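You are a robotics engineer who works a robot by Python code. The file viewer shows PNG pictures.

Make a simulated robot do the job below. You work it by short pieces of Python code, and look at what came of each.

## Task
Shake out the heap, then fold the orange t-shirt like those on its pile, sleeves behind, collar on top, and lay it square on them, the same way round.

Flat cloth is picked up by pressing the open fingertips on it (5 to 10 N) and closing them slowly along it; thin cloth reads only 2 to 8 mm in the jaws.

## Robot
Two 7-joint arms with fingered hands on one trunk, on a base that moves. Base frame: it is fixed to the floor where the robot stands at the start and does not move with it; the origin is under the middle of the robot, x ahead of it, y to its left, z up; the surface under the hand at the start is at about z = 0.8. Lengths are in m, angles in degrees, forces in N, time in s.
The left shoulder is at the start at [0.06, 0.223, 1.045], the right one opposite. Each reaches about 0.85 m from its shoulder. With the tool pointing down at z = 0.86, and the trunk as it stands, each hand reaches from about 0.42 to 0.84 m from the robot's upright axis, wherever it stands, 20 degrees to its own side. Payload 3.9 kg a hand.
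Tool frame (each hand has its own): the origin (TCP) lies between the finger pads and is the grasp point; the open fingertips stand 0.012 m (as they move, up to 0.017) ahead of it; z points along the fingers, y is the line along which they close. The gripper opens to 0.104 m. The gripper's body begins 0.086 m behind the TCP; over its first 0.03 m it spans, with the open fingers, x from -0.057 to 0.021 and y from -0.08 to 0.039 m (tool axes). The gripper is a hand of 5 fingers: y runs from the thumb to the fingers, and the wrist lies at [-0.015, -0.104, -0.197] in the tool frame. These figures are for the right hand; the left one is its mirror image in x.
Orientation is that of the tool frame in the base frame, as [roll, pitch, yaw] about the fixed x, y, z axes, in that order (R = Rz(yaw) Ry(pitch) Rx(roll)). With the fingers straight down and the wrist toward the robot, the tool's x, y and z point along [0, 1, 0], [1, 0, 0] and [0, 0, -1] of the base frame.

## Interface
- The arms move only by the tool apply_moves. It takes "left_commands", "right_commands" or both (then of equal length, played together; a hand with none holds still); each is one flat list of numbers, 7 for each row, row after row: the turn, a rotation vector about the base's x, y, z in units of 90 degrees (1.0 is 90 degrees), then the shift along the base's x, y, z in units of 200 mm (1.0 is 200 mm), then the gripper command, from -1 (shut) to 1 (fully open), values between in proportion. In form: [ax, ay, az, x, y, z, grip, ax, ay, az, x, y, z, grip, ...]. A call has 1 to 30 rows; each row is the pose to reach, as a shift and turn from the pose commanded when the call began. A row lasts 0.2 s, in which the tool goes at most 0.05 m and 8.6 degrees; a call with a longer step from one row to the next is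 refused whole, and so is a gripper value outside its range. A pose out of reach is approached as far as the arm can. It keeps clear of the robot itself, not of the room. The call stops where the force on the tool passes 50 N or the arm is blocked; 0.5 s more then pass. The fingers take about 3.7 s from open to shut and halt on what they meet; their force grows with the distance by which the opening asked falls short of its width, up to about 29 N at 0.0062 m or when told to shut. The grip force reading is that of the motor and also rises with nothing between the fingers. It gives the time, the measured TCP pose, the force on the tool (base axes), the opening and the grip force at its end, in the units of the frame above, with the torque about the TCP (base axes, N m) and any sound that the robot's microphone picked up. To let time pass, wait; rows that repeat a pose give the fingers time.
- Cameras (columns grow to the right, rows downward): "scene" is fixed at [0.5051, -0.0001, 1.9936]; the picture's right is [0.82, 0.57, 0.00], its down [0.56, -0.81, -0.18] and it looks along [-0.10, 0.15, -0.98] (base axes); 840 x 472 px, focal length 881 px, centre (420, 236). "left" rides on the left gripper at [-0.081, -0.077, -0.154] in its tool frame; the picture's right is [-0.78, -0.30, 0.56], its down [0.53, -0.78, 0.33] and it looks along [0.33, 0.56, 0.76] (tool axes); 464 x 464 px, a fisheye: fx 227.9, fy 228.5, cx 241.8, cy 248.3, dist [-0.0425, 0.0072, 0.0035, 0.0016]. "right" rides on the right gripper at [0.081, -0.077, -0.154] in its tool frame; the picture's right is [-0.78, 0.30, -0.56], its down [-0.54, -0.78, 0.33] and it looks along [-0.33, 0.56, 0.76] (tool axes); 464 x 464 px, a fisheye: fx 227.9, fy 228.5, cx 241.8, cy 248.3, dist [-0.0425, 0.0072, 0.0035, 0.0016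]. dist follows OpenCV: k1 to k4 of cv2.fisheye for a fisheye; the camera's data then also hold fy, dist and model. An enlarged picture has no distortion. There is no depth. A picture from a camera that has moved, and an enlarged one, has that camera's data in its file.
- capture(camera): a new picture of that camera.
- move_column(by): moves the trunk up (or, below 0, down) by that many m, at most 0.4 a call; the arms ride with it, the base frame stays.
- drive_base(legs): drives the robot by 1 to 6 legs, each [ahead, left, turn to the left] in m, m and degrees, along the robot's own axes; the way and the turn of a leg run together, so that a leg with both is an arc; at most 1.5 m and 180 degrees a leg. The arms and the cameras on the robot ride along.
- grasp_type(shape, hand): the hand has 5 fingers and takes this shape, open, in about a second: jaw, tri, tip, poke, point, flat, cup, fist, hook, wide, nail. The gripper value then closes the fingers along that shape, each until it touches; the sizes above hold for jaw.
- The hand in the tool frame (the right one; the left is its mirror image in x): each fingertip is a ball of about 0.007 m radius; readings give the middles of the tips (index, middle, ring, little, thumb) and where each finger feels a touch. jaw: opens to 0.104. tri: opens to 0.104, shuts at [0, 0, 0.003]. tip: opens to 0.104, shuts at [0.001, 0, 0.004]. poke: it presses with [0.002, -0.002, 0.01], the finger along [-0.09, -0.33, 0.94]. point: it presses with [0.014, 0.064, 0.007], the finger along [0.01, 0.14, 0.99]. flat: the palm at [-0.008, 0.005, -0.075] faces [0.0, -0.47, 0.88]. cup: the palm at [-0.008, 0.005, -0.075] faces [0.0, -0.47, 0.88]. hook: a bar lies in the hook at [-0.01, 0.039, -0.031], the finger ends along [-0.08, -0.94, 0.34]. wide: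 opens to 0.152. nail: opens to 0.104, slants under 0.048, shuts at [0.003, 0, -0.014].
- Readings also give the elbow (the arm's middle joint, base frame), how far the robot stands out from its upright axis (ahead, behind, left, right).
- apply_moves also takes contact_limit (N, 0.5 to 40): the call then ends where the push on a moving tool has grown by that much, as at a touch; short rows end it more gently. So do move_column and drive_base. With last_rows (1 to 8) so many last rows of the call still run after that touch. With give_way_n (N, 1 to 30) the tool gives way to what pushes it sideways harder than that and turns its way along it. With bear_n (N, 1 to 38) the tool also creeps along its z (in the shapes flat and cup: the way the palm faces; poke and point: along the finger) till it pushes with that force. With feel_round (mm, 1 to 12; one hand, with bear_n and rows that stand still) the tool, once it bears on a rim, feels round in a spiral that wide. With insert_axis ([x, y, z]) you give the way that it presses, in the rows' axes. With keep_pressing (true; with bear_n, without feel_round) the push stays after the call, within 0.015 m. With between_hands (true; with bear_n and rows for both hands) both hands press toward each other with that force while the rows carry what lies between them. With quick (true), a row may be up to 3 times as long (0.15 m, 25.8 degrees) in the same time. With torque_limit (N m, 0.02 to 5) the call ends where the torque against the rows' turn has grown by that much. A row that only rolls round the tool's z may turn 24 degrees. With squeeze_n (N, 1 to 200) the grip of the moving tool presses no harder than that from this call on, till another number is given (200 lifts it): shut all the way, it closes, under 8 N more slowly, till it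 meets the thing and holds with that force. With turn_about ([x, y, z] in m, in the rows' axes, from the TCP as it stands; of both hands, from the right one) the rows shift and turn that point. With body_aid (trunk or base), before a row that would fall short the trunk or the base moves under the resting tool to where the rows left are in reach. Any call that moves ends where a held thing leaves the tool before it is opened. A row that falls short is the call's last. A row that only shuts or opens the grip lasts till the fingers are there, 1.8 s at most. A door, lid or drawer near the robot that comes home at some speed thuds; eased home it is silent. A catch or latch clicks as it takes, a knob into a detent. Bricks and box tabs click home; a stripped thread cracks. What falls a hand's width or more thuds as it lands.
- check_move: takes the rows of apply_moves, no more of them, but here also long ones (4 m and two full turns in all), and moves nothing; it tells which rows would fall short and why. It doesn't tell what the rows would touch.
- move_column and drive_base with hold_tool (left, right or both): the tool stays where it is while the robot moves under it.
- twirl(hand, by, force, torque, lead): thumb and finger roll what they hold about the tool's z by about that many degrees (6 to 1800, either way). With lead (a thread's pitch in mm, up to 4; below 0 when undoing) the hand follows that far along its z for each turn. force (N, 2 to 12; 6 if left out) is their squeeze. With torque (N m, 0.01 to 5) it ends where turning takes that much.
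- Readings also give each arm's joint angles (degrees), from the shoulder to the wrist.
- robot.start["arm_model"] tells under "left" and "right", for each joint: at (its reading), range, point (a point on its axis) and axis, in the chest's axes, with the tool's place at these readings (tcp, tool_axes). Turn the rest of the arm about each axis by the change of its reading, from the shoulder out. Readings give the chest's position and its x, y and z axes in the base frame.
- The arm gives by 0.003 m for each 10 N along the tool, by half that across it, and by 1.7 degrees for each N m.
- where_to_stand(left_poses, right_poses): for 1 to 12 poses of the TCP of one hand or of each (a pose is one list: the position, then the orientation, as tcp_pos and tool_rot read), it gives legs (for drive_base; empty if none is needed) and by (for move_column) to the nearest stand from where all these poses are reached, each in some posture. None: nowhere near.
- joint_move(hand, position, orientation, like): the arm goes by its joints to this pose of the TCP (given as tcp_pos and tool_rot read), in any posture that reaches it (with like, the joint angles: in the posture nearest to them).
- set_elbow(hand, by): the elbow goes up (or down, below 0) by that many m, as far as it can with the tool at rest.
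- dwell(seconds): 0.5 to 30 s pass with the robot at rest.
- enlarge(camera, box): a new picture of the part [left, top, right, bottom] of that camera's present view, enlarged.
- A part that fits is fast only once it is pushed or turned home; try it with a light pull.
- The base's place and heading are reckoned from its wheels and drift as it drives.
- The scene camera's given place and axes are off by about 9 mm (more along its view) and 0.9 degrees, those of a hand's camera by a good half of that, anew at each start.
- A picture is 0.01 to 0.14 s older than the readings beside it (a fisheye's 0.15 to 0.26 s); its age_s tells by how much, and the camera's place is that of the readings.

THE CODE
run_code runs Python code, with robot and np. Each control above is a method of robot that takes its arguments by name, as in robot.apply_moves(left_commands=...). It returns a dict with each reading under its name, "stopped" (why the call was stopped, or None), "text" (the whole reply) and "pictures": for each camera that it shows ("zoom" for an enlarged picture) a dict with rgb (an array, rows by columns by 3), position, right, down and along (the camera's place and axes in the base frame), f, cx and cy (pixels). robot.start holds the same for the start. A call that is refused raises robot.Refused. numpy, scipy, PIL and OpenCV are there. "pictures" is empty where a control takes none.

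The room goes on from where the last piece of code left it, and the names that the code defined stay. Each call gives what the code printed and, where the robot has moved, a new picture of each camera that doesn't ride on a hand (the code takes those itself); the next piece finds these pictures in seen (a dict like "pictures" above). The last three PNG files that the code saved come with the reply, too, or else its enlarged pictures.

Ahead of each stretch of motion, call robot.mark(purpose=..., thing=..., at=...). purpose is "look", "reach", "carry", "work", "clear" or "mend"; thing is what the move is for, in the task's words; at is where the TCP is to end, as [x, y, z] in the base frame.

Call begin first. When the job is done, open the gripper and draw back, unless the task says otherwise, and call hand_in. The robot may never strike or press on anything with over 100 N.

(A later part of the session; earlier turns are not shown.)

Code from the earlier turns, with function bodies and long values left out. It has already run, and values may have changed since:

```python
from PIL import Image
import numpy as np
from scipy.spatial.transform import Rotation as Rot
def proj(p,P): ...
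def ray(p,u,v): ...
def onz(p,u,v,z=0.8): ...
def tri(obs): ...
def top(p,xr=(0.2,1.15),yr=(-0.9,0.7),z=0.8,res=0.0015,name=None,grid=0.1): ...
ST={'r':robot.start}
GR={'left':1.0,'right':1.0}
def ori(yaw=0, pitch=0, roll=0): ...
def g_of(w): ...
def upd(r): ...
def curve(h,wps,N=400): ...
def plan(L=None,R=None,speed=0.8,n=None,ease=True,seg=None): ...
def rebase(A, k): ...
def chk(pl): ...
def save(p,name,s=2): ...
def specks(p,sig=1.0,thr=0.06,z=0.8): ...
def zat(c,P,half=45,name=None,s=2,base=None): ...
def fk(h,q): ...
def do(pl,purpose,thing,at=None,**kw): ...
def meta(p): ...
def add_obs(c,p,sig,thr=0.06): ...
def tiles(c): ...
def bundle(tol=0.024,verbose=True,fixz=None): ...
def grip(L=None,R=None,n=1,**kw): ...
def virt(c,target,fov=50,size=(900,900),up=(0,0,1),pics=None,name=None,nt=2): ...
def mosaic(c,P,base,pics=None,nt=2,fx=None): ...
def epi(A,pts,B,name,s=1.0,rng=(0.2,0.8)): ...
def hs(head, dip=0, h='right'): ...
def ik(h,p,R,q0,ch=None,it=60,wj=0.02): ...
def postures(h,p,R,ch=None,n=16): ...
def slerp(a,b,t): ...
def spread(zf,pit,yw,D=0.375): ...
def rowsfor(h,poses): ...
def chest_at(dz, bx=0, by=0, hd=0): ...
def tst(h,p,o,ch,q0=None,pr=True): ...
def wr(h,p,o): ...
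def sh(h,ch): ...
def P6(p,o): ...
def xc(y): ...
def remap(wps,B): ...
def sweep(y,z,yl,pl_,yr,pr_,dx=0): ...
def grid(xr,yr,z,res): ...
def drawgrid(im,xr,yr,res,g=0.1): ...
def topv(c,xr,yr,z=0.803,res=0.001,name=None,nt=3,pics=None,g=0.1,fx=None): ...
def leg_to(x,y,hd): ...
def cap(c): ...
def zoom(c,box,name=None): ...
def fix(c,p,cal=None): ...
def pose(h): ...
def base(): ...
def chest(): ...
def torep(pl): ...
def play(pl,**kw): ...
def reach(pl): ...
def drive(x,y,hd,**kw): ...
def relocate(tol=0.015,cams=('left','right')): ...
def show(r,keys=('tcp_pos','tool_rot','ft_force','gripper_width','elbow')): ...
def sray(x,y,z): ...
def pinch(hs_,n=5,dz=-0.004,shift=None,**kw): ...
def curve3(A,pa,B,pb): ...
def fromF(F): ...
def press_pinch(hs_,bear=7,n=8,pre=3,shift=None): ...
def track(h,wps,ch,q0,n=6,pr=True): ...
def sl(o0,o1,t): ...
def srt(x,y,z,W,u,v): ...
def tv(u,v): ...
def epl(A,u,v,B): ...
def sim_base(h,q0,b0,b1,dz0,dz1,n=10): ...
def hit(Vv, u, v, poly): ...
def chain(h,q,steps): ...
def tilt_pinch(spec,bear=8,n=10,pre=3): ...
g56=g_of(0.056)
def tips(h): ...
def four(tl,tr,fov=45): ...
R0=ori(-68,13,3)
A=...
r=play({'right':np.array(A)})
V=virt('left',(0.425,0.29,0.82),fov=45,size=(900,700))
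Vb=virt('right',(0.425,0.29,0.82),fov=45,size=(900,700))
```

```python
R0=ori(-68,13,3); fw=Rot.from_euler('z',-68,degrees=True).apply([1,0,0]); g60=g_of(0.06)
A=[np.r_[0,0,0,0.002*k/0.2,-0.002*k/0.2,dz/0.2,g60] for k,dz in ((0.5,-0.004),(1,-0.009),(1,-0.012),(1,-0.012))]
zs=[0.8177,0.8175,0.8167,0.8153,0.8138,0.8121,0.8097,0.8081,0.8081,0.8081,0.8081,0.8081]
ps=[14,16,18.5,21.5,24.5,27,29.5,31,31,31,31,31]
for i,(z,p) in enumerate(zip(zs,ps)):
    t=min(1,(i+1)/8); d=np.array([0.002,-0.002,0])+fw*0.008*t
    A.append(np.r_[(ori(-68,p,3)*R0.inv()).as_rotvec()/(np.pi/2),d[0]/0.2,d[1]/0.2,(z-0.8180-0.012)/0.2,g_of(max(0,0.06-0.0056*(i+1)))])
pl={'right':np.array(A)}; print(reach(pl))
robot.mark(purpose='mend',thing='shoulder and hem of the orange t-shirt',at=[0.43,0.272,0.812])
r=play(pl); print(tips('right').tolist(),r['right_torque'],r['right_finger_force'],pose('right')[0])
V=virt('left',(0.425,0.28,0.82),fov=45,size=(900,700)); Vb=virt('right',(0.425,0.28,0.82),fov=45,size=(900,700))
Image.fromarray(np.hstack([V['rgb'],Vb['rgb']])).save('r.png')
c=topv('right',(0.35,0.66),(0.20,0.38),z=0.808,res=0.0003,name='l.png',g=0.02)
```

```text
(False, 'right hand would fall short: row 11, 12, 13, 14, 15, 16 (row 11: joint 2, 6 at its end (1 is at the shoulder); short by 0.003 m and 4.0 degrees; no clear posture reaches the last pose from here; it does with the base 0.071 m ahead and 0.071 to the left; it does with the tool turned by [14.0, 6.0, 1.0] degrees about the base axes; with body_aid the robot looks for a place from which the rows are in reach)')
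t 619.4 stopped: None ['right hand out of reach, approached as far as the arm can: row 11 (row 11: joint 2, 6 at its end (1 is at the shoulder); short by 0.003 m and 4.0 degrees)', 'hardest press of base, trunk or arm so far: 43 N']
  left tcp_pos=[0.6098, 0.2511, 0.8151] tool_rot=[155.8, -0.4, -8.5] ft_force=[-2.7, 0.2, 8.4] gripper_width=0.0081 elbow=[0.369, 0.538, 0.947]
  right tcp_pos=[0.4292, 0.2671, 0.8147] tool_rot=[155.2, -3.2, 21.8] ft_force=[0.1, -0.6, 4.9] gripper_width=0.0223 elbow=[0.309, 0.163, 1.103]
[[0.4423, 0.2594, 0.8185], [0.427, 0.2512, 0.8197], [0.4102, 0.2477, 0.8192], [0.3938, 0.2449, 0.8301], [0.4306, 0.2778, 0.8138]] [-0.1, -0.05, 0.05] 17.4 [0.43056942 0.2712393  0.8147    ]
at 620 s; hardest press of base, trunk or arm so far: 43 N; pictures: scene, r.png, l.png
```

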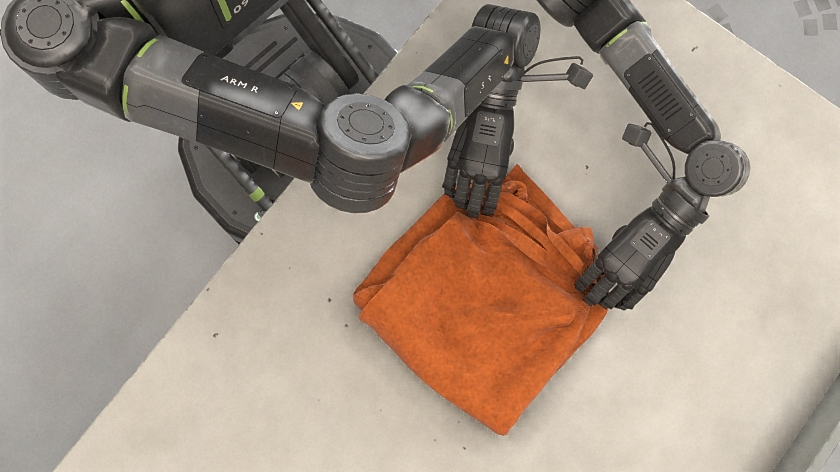

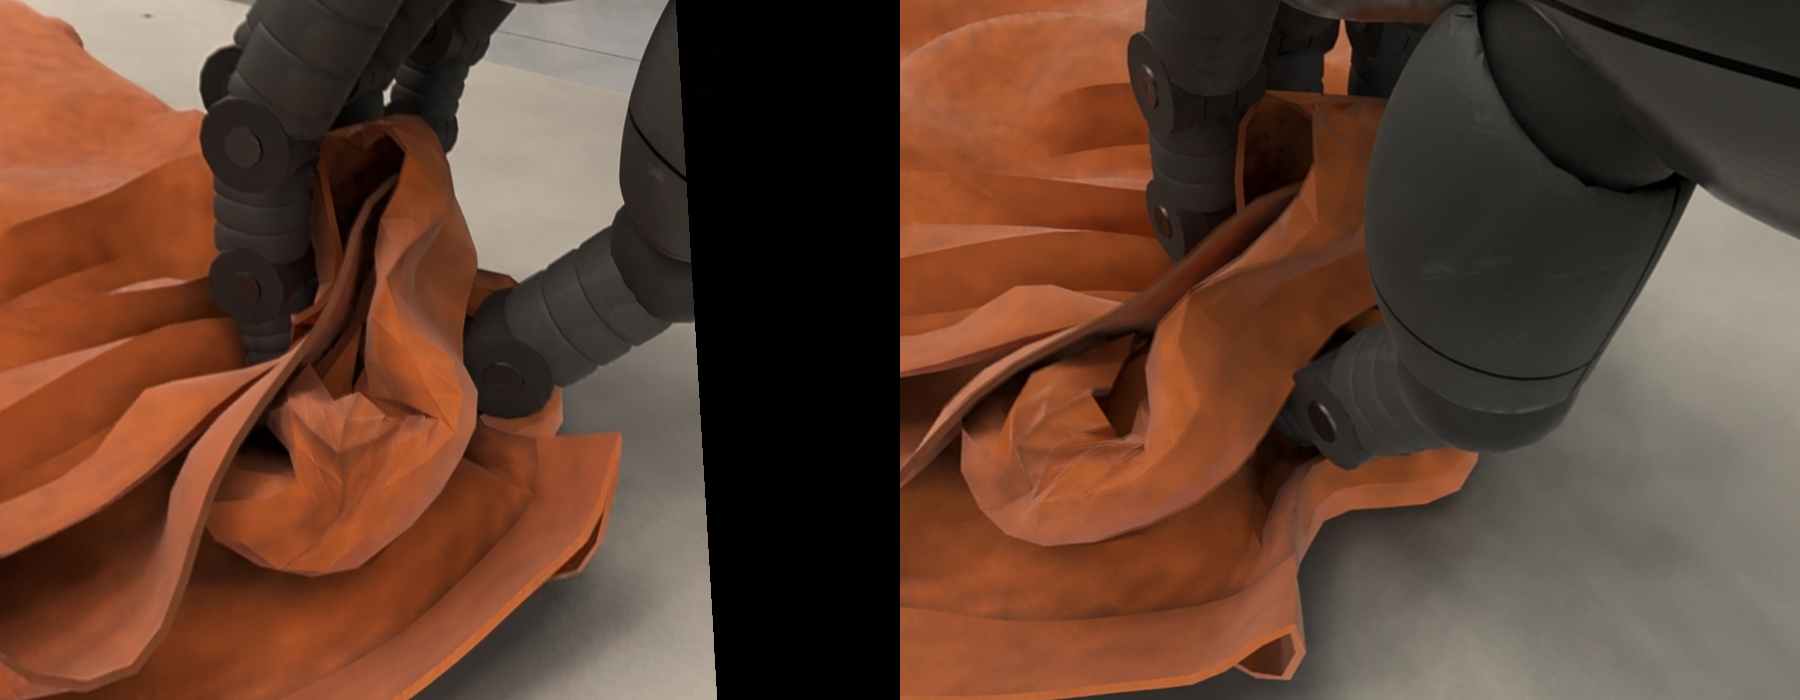

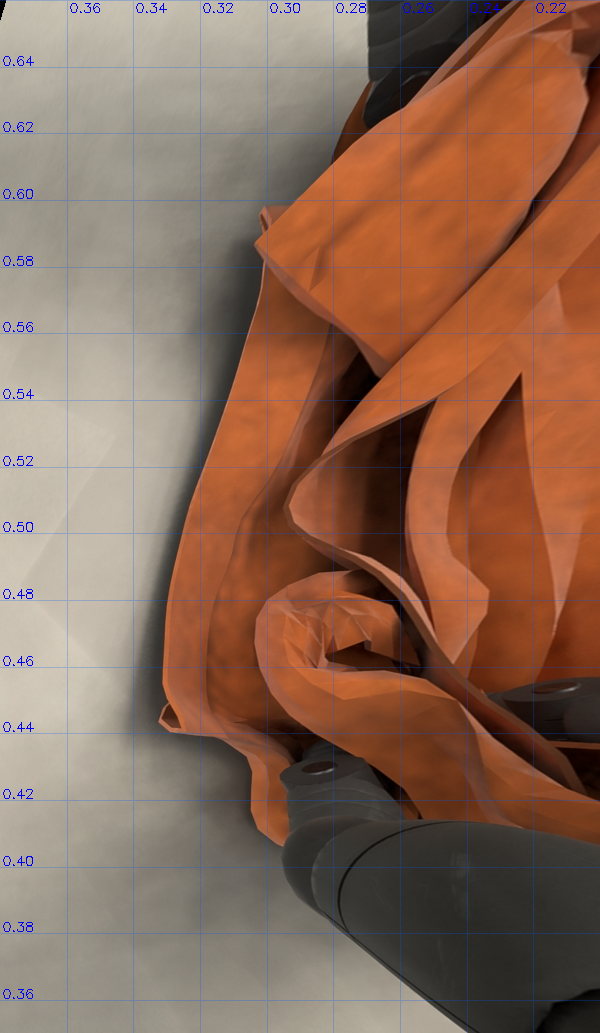

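```python
A=[np.r_[0,0,0,0,0,dz/0.2,g_of(w)] for dz,w in ((-0.001,0.015),(-0.002,0.009),(-0.002,0.003),(-0.002,0.0),(-0.002,0.0))]
r=play({'right':np.array(A)}); print(tips('right').tolist(),r['right_finger_force'])
pL,oL=pose('left'); pR,oR=pose('right')
pl=plan(L=[(pL+[0,-0.010,0.042],ori(-97,14,0),-1)],R=[(pR+[-0.003,-0.012,0.042],ori(-66,14,3),-1)],speed=0.3)
r=do(pl,'carry','orange t-shirt')
four((0.61,0.255,0.835),(0.43,0.265,0.835),fov=52)
```

```text
t 621.8 stopped: None ['hardest press of base, trunk or arm so far: 43 N']
  left tcp_pos=[0.6096, 0.2514, 0.8151] tool_rot=[155.8, -0.4, -8.5] ft_force=[-2.5, -0.3, 7.8] gripper_width=0.0081 elbow=[0.369, 0.538, 0.947]
  right tcp_pos=[0.4297, 0.267, 0.8152] tool_rot=[154.8, -3.3, 21.8] ft_force=[2.3, -0.3, 8.7] gripper_width=0.0124 elbow=[0.309, 0.164, 1.103]
[[0.4407, 0.2581, 0.8191], [0.4255, 0.2525, 0.8168], [0.4091, 0.251, 0.8176], [0.3924, 0.2509, 0.8286], [0.4313, 0.2754, 0.8135]] 29.4
t 623.5 stopped: None ['hardest press of base, trunk or arm so far: 43 N']
  left tcp_pos=[0.6098, 0.2426, 0.8519] tool_rot=[166.5, 0.4, -6.7] ft_force=[-0.8, 0.2, -0.5] gripper_width=0.0062 elbow=[0.382, 0.537, 0.971]
  right tcp_pos=[0.4255, 0.2555, 0.8532] tool_rot=[166.7, -2.4, 24.1] ft_force=[0.4, -0.1, -0.6] gripper_width=0.0081 elbow=[0.318, 0.096, 1.125]
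at 625 s; hardest press of base, trunk or arm so far: 43 N; pictures: scene, l.png, r.png
```

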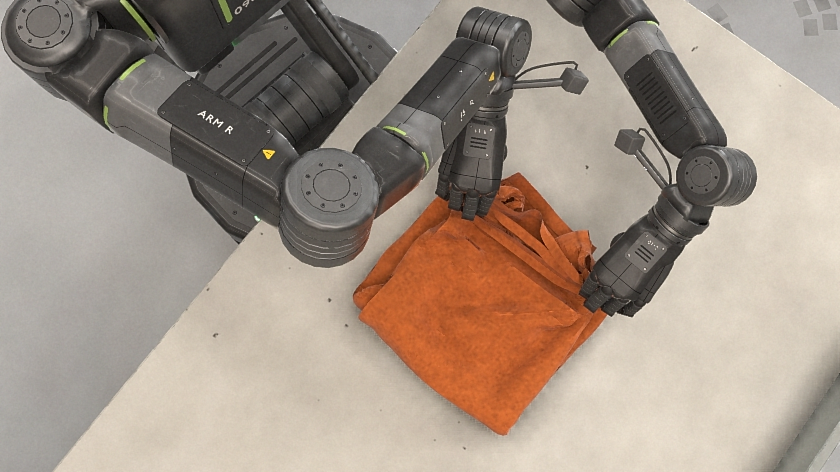

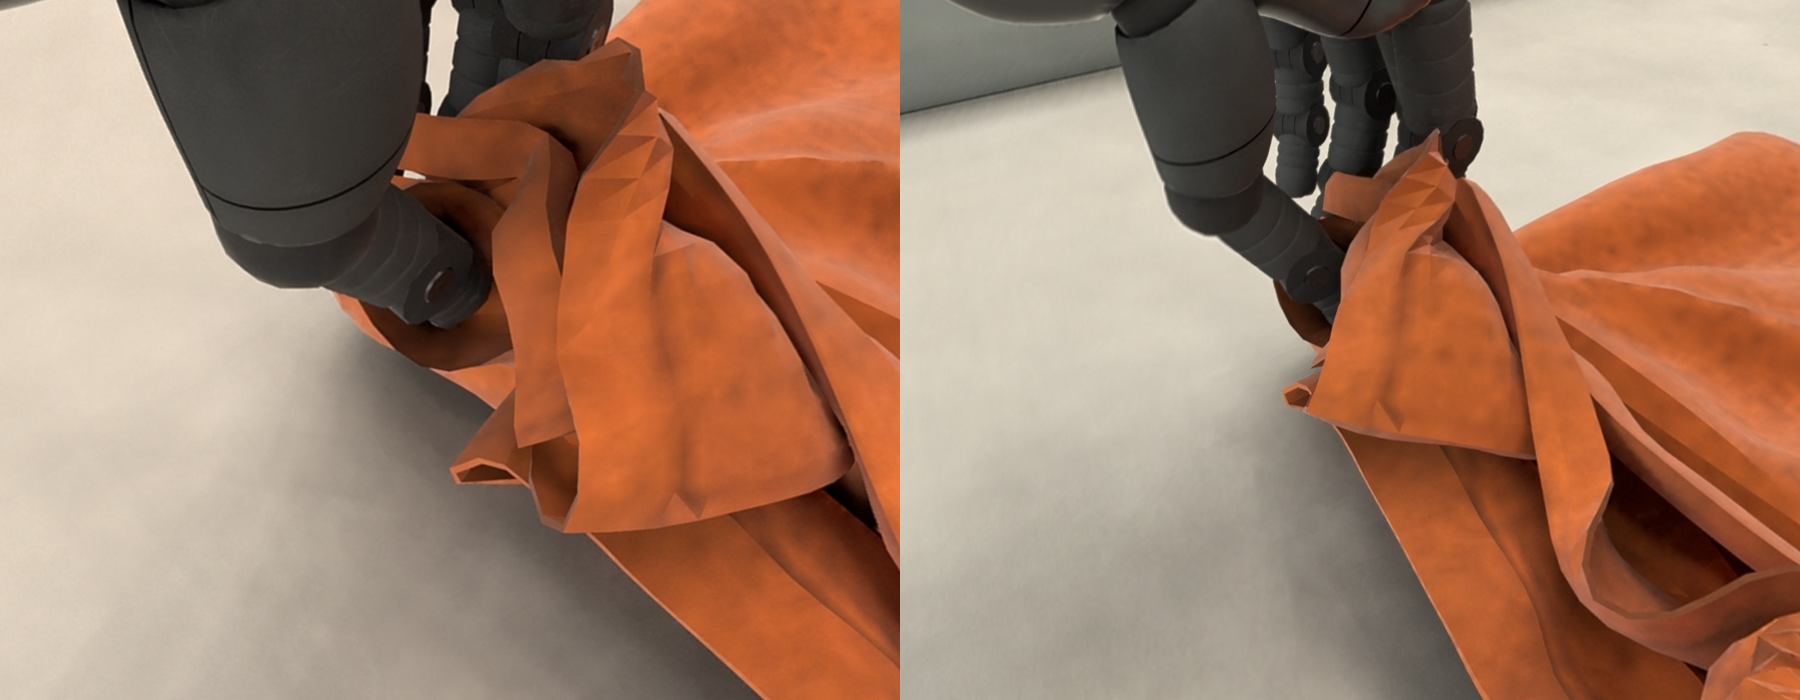

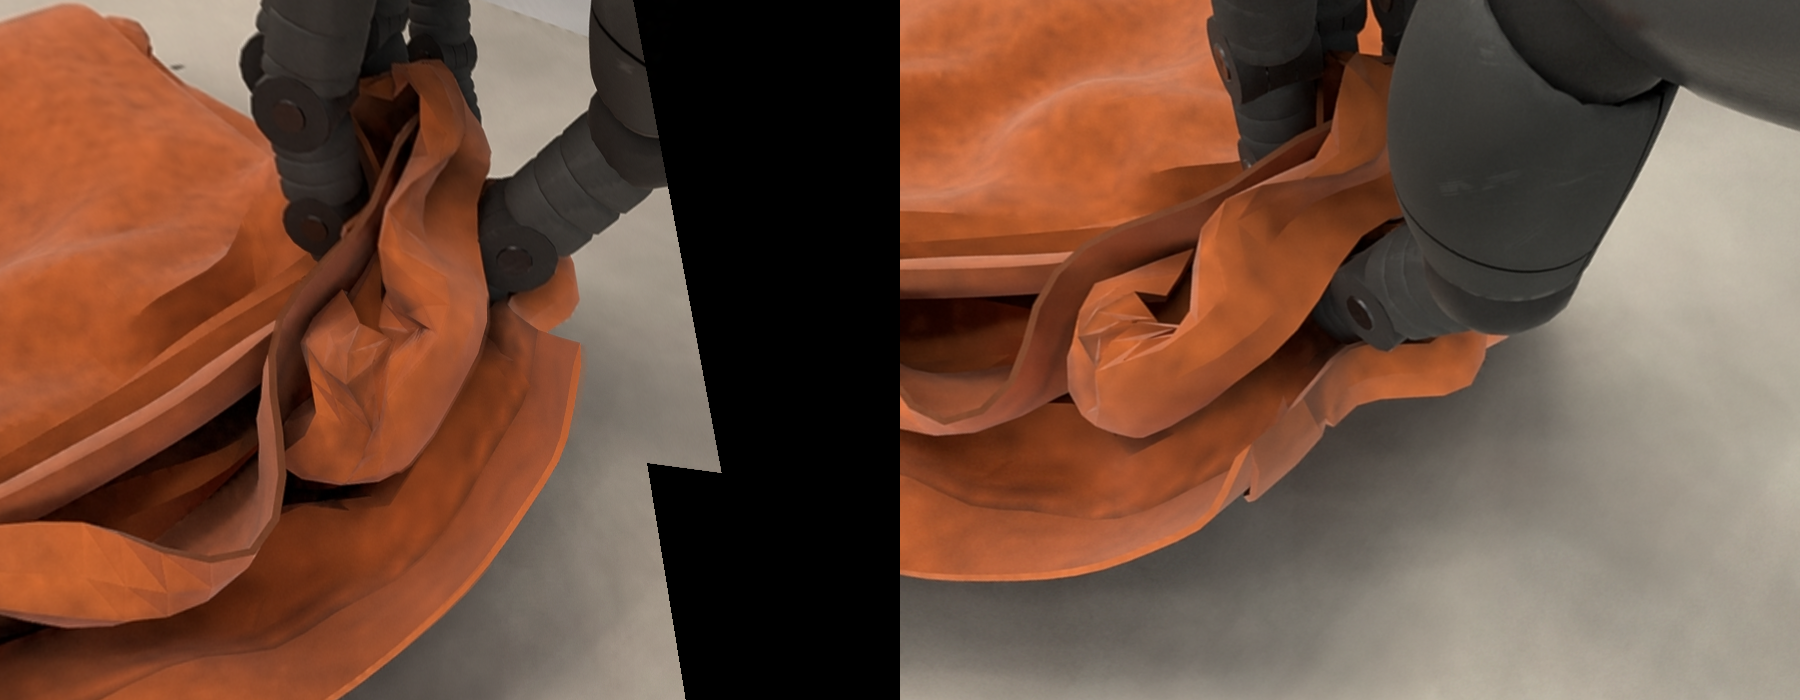

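```python
r=ST['r']; qL=r['left_joint angles']; qR=r['right_joint angles']; print(qL,qR,chest()[0],base())
HW=0.0935
def pair(cx,cy,z,ang,pitch,yl=-10,yr=22,roll=0,dz=0,hw=None,dx=0):
    # ang: direction in which the packet will be laid (collar direction), degrees
    hw=hw or HW; f=np.array([np.cos(np.radians(ang)),np.sin(np.radians(ang)),0]); l=np.array([-f[1],f[0],0]); c=np.array([cx,cy,z])
    return (c+l*hw+[0,0,dz/2]+f*dx/2,ori(ang+yl,pitch,0)),(c-l*hw-[0,0,dz/2]-f*dx/2,ori(ang+yr,pitch,roll))
W=[pair(0.516,0.195,0.925,-92,10,-6,27,3),pair(0.51,0.14,1.01,-84,10,-7,26,3),pair(0.48,0.13,1.10,-58,14,-9,24,2),pair(0.43,0.17,1.15,-12.5,20,-10,22,2)]
ch=chest()
qL2=track('left',[pose('left')]+[w[0] for w in W],ch,qL); qR2=track('right',[pose('right')]+[w[1] for w in W],ch,qR)
for b in [(-0.06,-0.72,-7),(-0.10,-0.79,-4)]:
    ch=chest_at(0.07,*b); print(b)
    P=[pair(0.37,-0.84,1.15,-3.5,20),pair(0.31,-0.835,1.11,-3.5,22),pair(0.43,-0.842,1.0,-3.5,10),pair(0.55,-0.85,0.91,-3.5,-10),pair(0.67,-0.857,0.895,-3.5,8)]
    track('left',[P[0][0]]+[w[0] for w in P],ch,qL2); track('right',[P[0][1]]+[w[1] for w in P],ch,qR2)
```

```text
[64.7, 16.1, -38.1, 55.5, 86.2, -79.0, -63.3] [97.3, -11.1, -109.5, 91.5, 69.0, -115.2, 155.0] [0.00469474 0.31776071 1.1212    ] (array([0.00499283, 0.31896119, 0.        ]), np.float64(-12.808696677302873))
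  left [0.61 0.19 0.92] OK  [ 77.  11. -48.  50.  90. -79. -57.] 0.0 0.0 el [0.41 0.5  1.03] d 0.588
  left [0.6  0.15 1.01] OK  [ 87.   8. -54.  51.  92. -76. -41.] 0.0 0.0 el [0.41 0.49 1.09] d 0.586
  left [0.56 0.18 1.1 ] OK  [ 93.  23. -59.  85.  80. -69.   5.] 0.0 0.0 el [0.42 0.57 1.12] d 0.494
  left [0.45 0.26 1.15] OK  [118.  33. -76. 123.  64. -92.  79.] 0.0 0.0 el [0.38 0.62 1.24] d 0.337
  right [0.42 0.2  0.92] OK  [ 122.   -3. -118.  105.   87.  -97.  154.] 0.0 0.0 el [0.29 0.06 1.26] d 0.415
  right [0.42 0.13 1.01] OK  [ 134.   13. -116.  116.   86.  -95.  140.] 0.0 0.0 el [ 0.23 -0.02  1.32] d 0.367
  right [0.4  0.08 1.1 ] OK  [ 139.   37. -105.  128.   76.  -93.  108.] 0.0 0.0 el [ 0.15 -0.13  1.31] d 0.315
  right [0.41 0.08 1.15] OK  [124.  59. -84. 127.  78. -67.  55.] 0.0 0.0 el [ 0.09 -0.21  1.21] d 0.32
(-0.06, -0.72, -7)
  left [ 0.38 -0.75  1.15] OK  [134.  29. -89. 123.  71. -87.  90.] 0.0 0.0 el [ 0.26 -0.39  1.3 ] d 0.336
  left [ 0.32 -0.74  1.11] OK  [138.  26. -91. 137.  70. -90. 107.] 0.0 0.0 el [ 0.25 -0.41  1.32] d 0.27
  left [ 0.44 -0.75  1.  ] OK  [ 116.   28. -100.  118.   57.  -77.   89.] 0.0 0.0 el [ 0.31 -0.4   1.21] d 0.362
  left [ 0.56 -0.76  0.91] OK  [ 99.  17. -94.  73.  72. -71.  53.] 0.0 0.0 el [ 0.33 -0.47  1.13] d 0.532
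  left [ 0.68 -0.76  0.9 ] OK  [ 91.  10. -88.  52.  55. -53.  46.] 0.0 0.0 el [ 0.34 -0.51  1.09] d 0.585
  right [ 0.36 -0.93  1.15] OK  [119.  62. -76. 127.  80. -69.  46.] 0.0 0.0 el [ 0.07 -1.25  1.19] d 0.32
  right [ 0.3  -0.93  1.11] OK  [115.  71. -72. 143.  76. -68.  55.] 0.0 0.0 el [ 0.03 -1.26  1.16] d 0.241
  right [ 0.42 -0.94  1.  ] OK  [ 99.  57. -82. 120.  66. -62.  44.] 0.0 0.0 el [ 0.12 -1.23  1.13] d 0.353
  right [ 0.54 -0.94  0.91] OK  [ 94.  31. -84.  73.  79. -68.  18.] 0.0 0.0 el [ 0.22 -1.13  1.11] d 0.531
  right [ 0.66 -0.95  0.9 ] OK  [ 87.  20. -76.  47.  76. -47.  -1.] 0.0 0.0 el [ 0.25 -1.08  1.07] d 0.595
(-0.1, -0.79, -4)
  left [ 0.38 -0.75  1.15] OK  [126.  40. -84. 122.  67. -83.  76.] 0.0 0.0 el [ 0.2  -0.4   1.25] d 0.341
  left [ 0.32 -0.74  1.11] OK  [128.  41. -88. 138.  64. -86.  90.] 0.0 0.0 el [ 0.19 -0.39  1.26] d 0.265
  left [ 0.44 -0.75  1.  ] OK  [110.  37. -95. 114.  56. -72.  75.] 0.0 0.0 el [ 0.24 -0.41  1.18] d 0.377
  left [ 0.56 -0.76  0.91] OK  [ 97.  18. -90.  64.  74. -69.  39.] 0.0 0.0 el [ 0.28 -0.51  1.12] d 0.557
  left [ 0.68 -0.76  0.9 ] OK  [ 90.   7. -83.  35.  64. -47.  25.] 0.0 0.0 el [ 0.28 -0.58  1.09] d 0.614
  right [ 0.36 -0.93  1.15] OK  [120.  51. -79. 123.  73. -71.  56.] 0.0 0.0 el [ 0.11 -1.27  1.21] d 0.34
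  right [ 0.3  -0.93  1.11] OK  [117.  56. -78. 139.  67. -74.  68.] 0.0 0.0 el [ 0.09 -1.29  1.19] d 0.261
  right [ 0.42 -0.94  1.  ] OK  [102.  46. -86. 114.  61. -64.  52.] 0.0 0.0 el [ 0.15 -1.26  1.14] d 0.378
  right [ 0.54 -0.94  0.91] OK  [ 95.  22. -86.  63.  78. -67.  20.] 0.0 0.0 el [ 0.23 -1.14  1.11] d 0.559
  right [ 0.66 -0.95  0.9 ] OK  [ 89.   9. -75.  29.  77. -45.  -4.] 0.0 0.0 el [ 0.25 -1.07  1.08] d 0.62
at 625 s; hardest press of base, trunk or arm so far: 43 N; pictures: none, as the robot has not moved
```

```python
W=[pair(0.516,0.195,0.925,-92,10,-6,27,3),pair(0.51,0.145,1.01,-85,10,-7,26,3),pair(0.485,0.14,1.10,-60,14,-9,24,2),pair(0.45,0.19,1.15,-12.8,18,-11,22,2)]
pl=plan(L=[(w[0][0],w[0][1],-1) for w in W],R=[(w[1][0],w[1][1],-1) for w in W],speed=0.45)
print(len(pl['left']),reach(pl))
r=do(pl,'carry','folded orange t-shirt')
save(cap('left'),'l.png',2); save(cap('right'),'r.png',2)
```

```text
31 (True, 'every row is in reach')
t 636.8 stopped: None ['hardest press of base, trunk or arm so far: 43 N']
  left tcp_pos=[0.4691, 0.2771, 1.1505] tool_rot=[162.2, -0.3, 66.1] ft_force=[-1.4, 0.1, -1.0] gripper_width=0.0056 elbow=[0.41, 0.591, 1.135]
  right tcp_pos=[0.4274, 0.0943, 1.1497] tool_rot=[162.1, -2.6, 99.2] ft_force=[0.4, 0.1, -0.8] gripper_width=0.0059 elbow=[0.09, -0.191, 1.261]
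at 637 s; hardest press of base, trunk or arm so far: 43 N; pictures: scene, l.png, r.png
```

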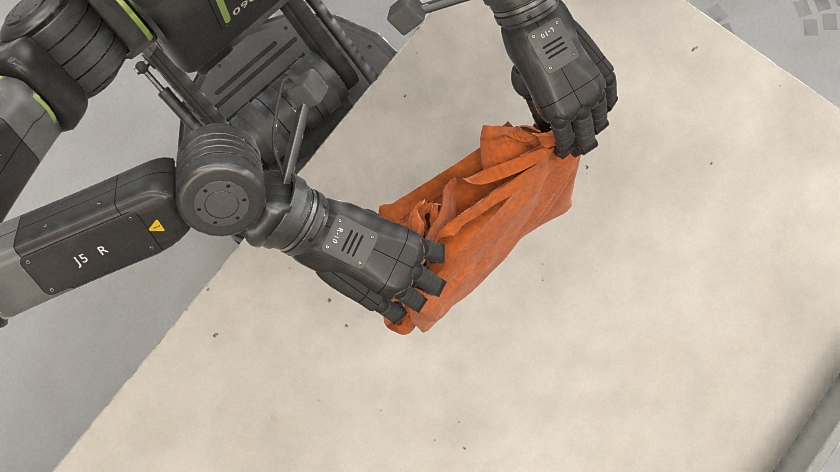

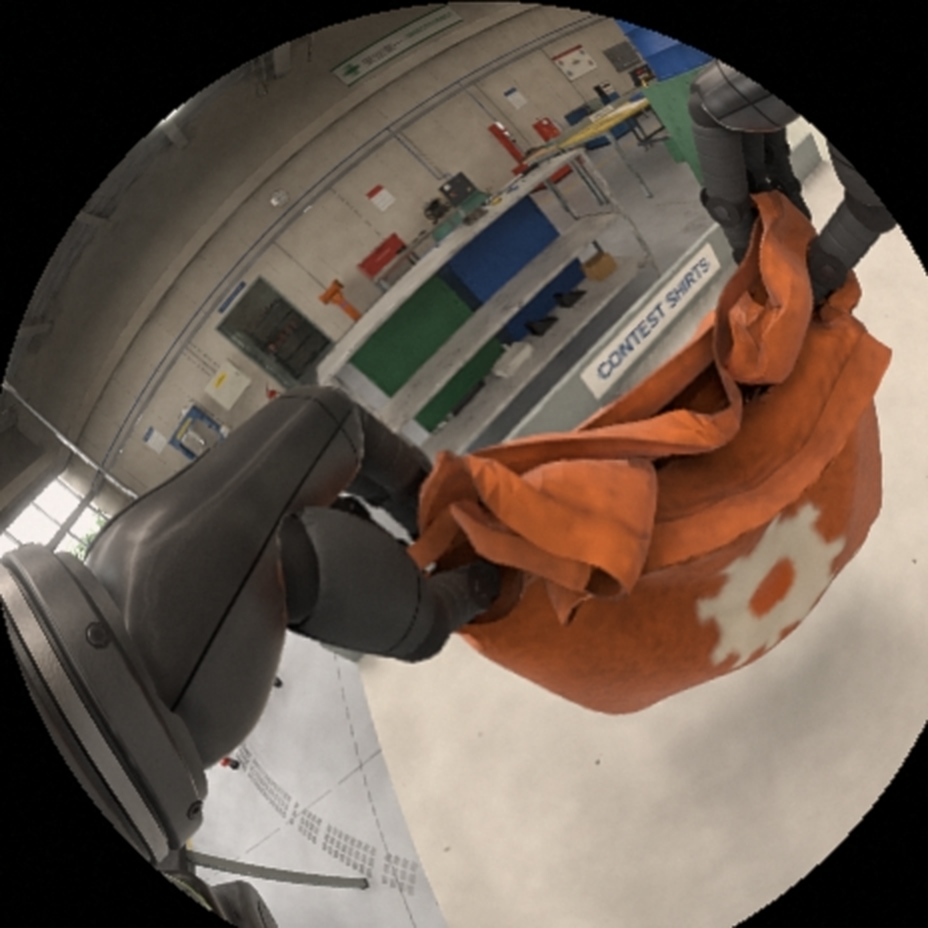

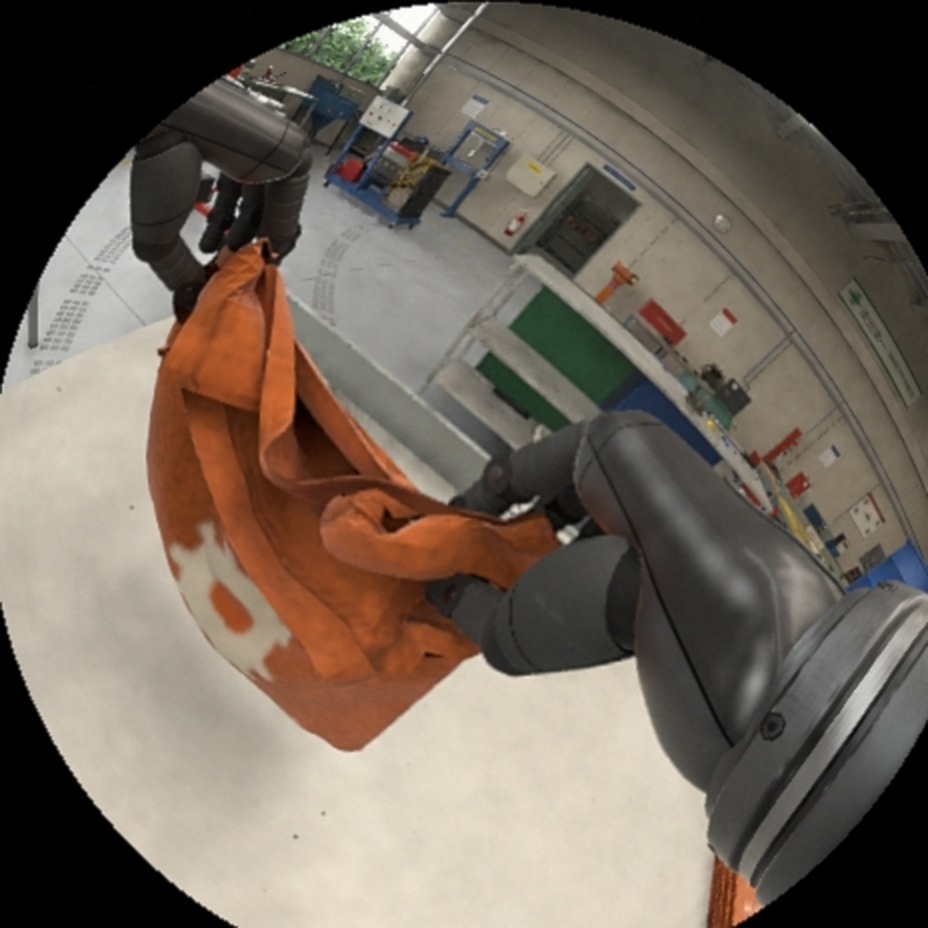

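```python
c0=(pose('left')[0]+pose('right')[0])/2; print(pose('left')[0],pose('right')[0])
V=virt('left',c0+[0,0,-0.13],fov=75,size=(1000,900),name='l.png')
V2=virt('right',c0+[0,0,-0.13],fov=75,size=(1000,900),name='r.png')
p=zoom('scene',[360,100,610,350],'t.png'); Z=fix('scene',p); print(p['rgb'].shape)
```

```text
[0.47045343 0.28130287 1.1505    ] [0.42904478 0.09843665 1.1497    ]
(472, 840, 3)
at 638 s; hardest press of base, trunk or arm so far: 43 N; pictures: l.png, r.png, t.png
```

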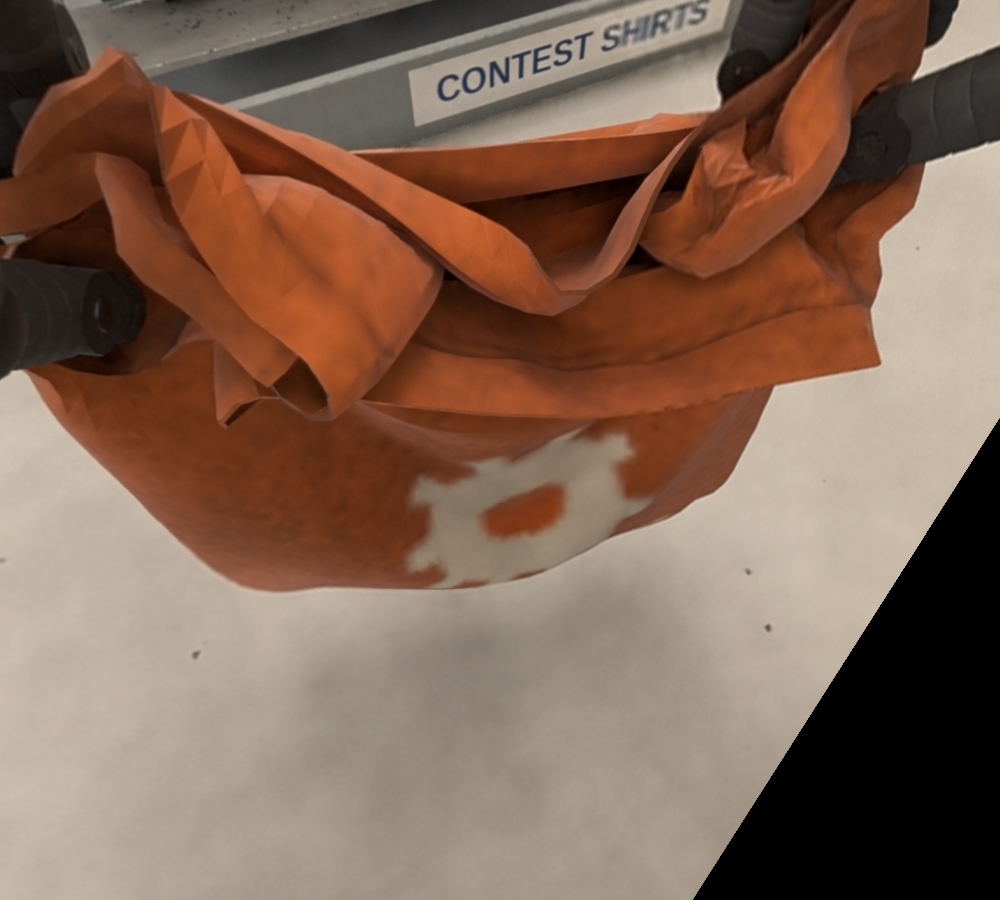

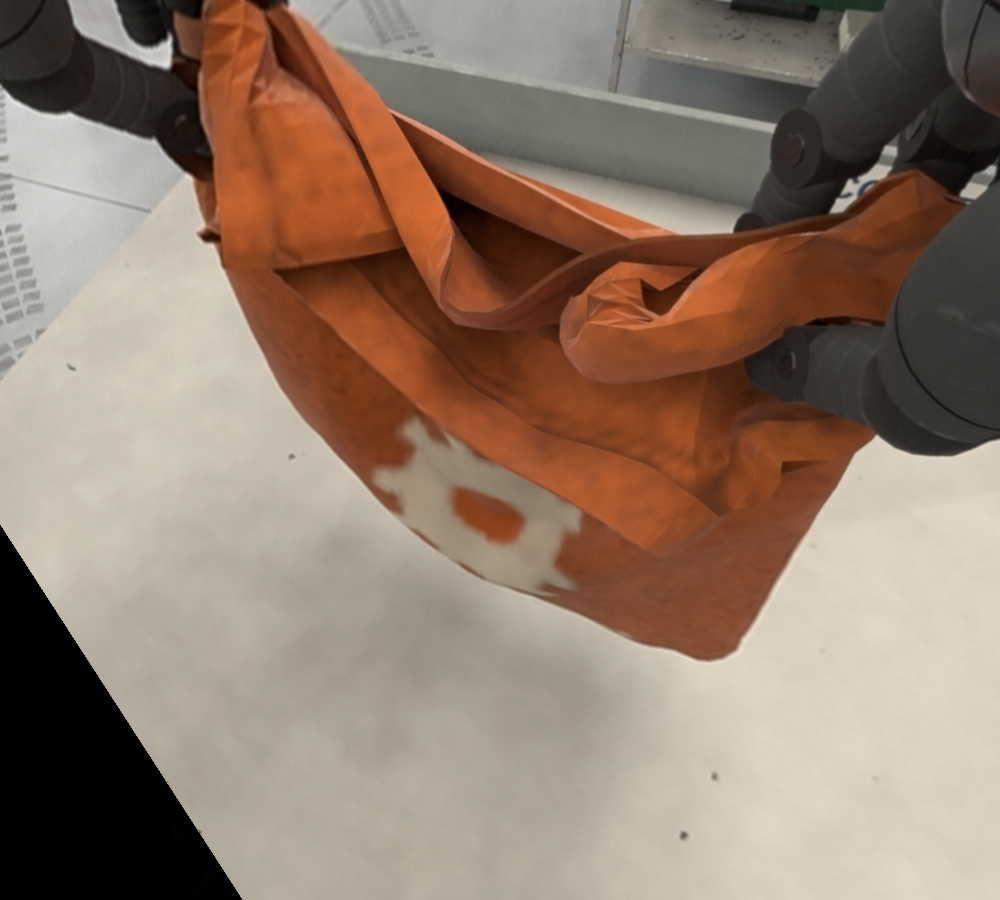

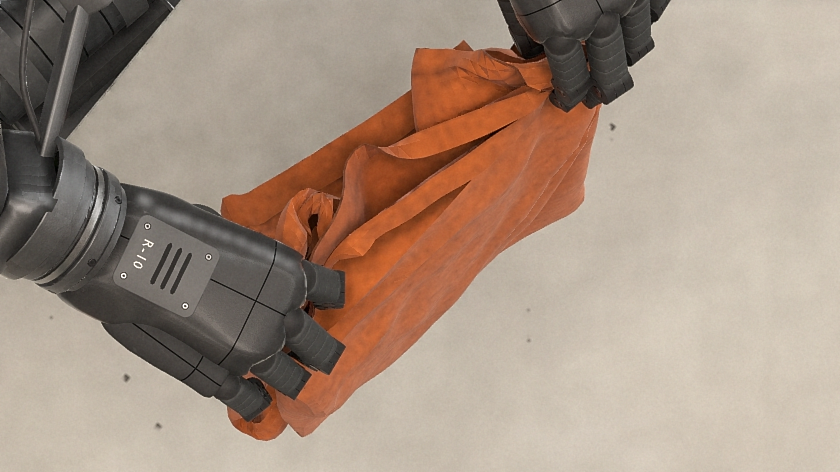

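```python
print('gear',*[np.round(x,4) for x in tri([(V,524,510),(V2,489,515)])])
print('left bottom',*[np.round(x,4) for x in tri([(V,255,588),(Z,582,203)])])
print('right bottom (chest)',*[np.round(x,4) for x in tri([(V2,715,657),(Z,255,437)])],*[np.round(x,4) for x in tri([(V,718,490),(Z,255,437)])])
print('right bottom (hem)',*[np.round(x,4) for x in tri([(V2,738,648),(Z,303,436)])])
print('collar tips',*[np.round(x,4) for x in tri([(V,879,364),(V2,652,553)])],*[np.round(x,4) for x in tri([(V,222,424),(V2,199,235)])])
print('far flap tip',*[np.round(x,4) for x in tri([(V,331,420),(V2,224,266),(Z,416,49)])])
```

```text
gear [0.4292 0.1894 0.9945] [0.0007 0.0007]
left bottom [0.5373 0.3315 0.8162] [0.0053 0.0053]
right bottom (chest) [0.4347 0.049  0.8577] [0.005 0.005] [0.4287 0.0472 0.877 ] [0.0114 0.0114]
right bottom (hem) [0.4497 0.054  0.8796] [0.0225 0.0225]
collar tips [0.3683 0.1312 1.1349] [0.0006 0.0006] [0.4251 0.2724 1.1464] [0.0003 0.0003]
far flap tip [0.4104 0.2534 1.1529] [0.0008 0.0009 0.0007]
at 638 s; hardest press of base, trunk or arm so far: 43 N; pictures: none, as the robot has not moved
```

```python
w=pair(0.44,0.19,1.19,-12.8,20,-11,22,2)
pl=plan(L=[(w[0][0],w[0][1],-1)],R=[(w[1][0],w[1][1],-1)],speed=0.5)
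r=do(pl,'carry','folded orange t-shirt')
robot.mark(purpose='carry',thing='folded orange t-shirt',at=[0.37,-0.79,1.19])
r=drive(-0.07,-0.71,-6.5)
print(base(),pose('left')[0],pose('right')[0])
save(cap('left'),'l.png',2); save(cap('right'),'r.png',2)
```

```text
t 639.0 stopped: None ['hardest press of base, trunk or arm so far: 43 N']
  left tcp_pos=[0.4603, 0.2768, 1.1896] tool_rot=[159.6, -0.1, 65.8] ft_force=[-1.2, -0.3, -0.9] gripper_width=0.0056 elbow=[0.4, 0.603, 1.182]
  right tcp_pos=[0.4179, 0.0947, 1.1895] tool_rot=[159.9, -1.8, 99.2] ft_force=[0.2, 0.5, -0.7] gripper_width=0.0025 elbow=[0.0799, -0.188, 1.272]
t 645.1 stopped: None ['hardest press of base, trunk or arm so far: 43 N']
  left tcp_pos=[0.3884, -0.7094, 1.1897] tool_rot=[159.6, -0.1, 72.3] ft_force=[-1.0, -0.2, -1.1] gripper_width=0.0056 elbow=[0.293, -0.391, 1.182]
  right tcp_pos=[0.3668, -0.8951, 1.1896] tool_rot=[159.9, -1.8, 105.6] ft_force=[0.4, 0.0, -0.7] gripper_width=0.0025 elbow=[0.064, -1.214, 1.272]
[-0.065, -0.7231, -6.7]
(array([-0.06205203, -0.71974697,  0.        ]), np.float64(-6.608696677302873)) [ 0.39132556 -0.70532448  1.1897    ] [ 0.37002151 -0.89105866  1.1896    ]
at 645 s; hardest press of base, trunk or arm so far: 43 N; pictures: scene, l.png, r.png
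```

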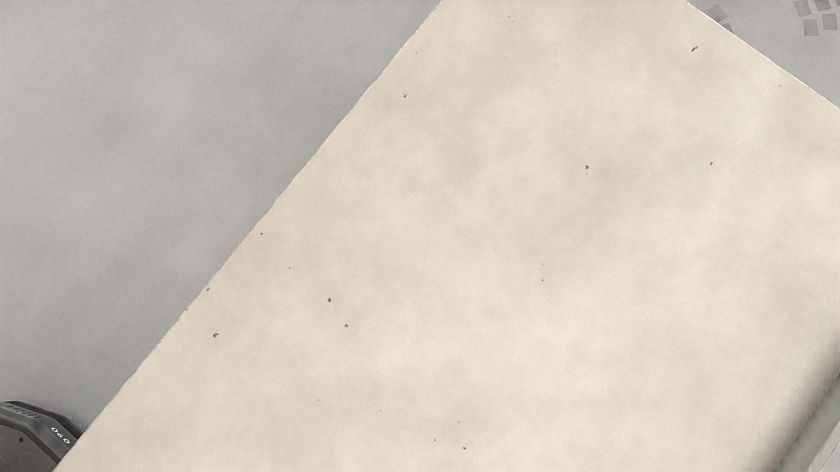

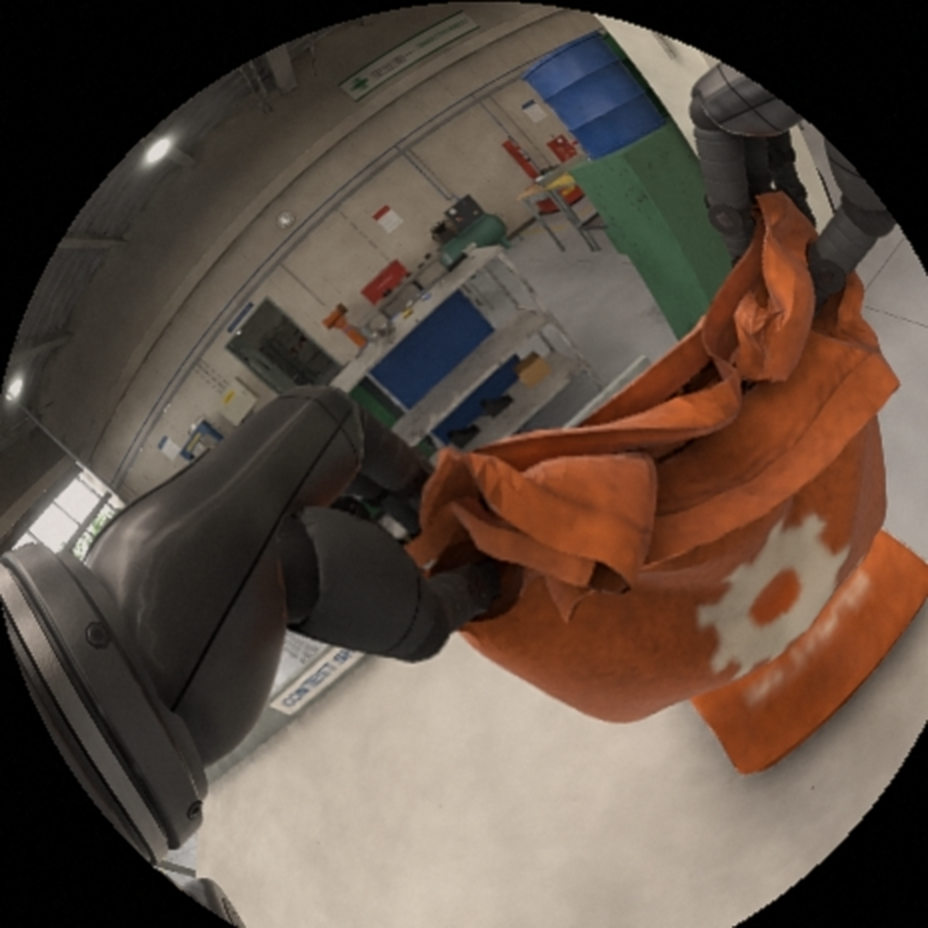

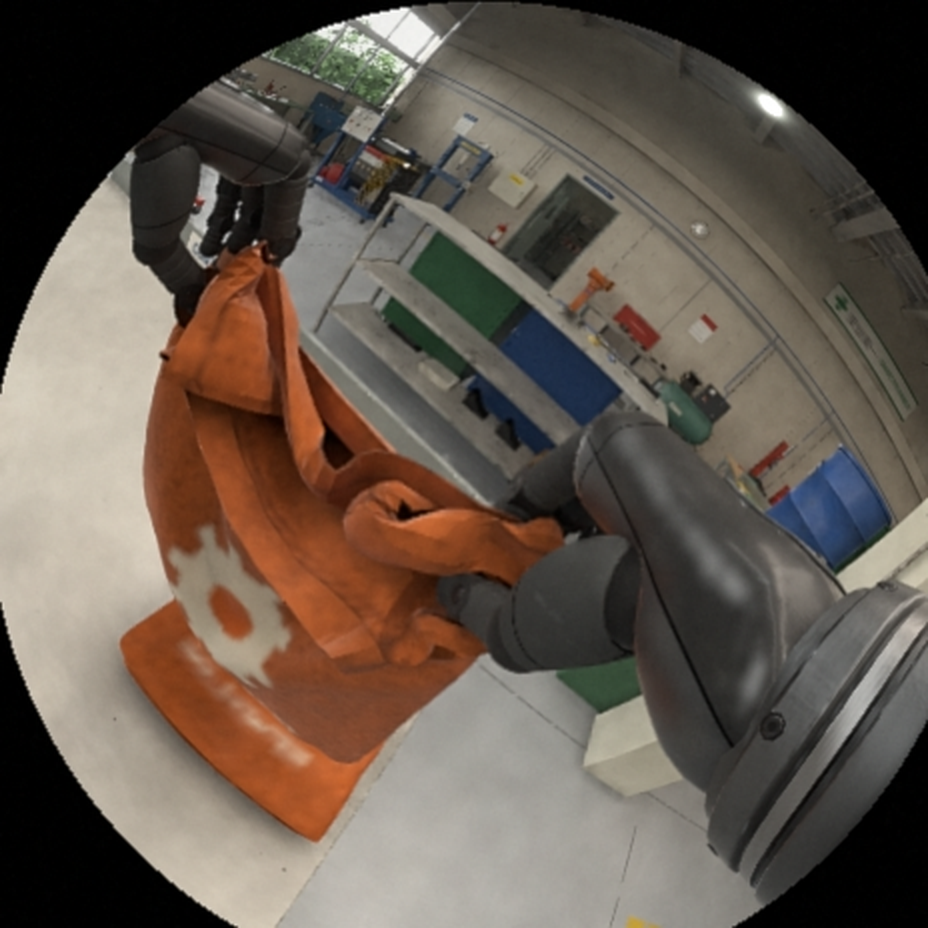

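```python
b=topv('left',(0.22,0.55),(-1.08,-0.62),z=0.852,res=0.0005,name='l.png',g=0.05)
c=topv('right',(0.22,0.55),(-1.08,-0.62),z=0.852,res=0.0005,name='r.png',g=0.05)
pR=pose('right')[0]
V=virt('left',pR+[-0.01,0,-0.02],fov=42,size=(900,800)); V2=virt('right',pR+[-0.01,0,-0.02],fov=50,size=(900,800))
Image.fromarray(np.hstack([V['rgb'],V2['rgb']])).save('t.png'); print(ST['r']['right_fingertips'],ST['r']['left_fingertips'])
```

```text
[[0.0044, 0.0148, 0.004], [-0.0119, 0.0085, 0.0025], [-0.0277, 0.0037, 0.0007], [-0.0428, 0.0052, -0.0119], [0.0073, -0.0038, 0.001]] [[-0.0007, 0.0138, 0.0039], [0.0102, 0.0123, 0.0049], [0.0271, 0.0049, 0.0008], [0.0419, 0.0078, -0.0122], [-0.0001, -0.0044, 0.0014]]
at 645 s; hardest press of base, trunk or arm so far: 43 N; pictures: l.png, r.png, t.png
```

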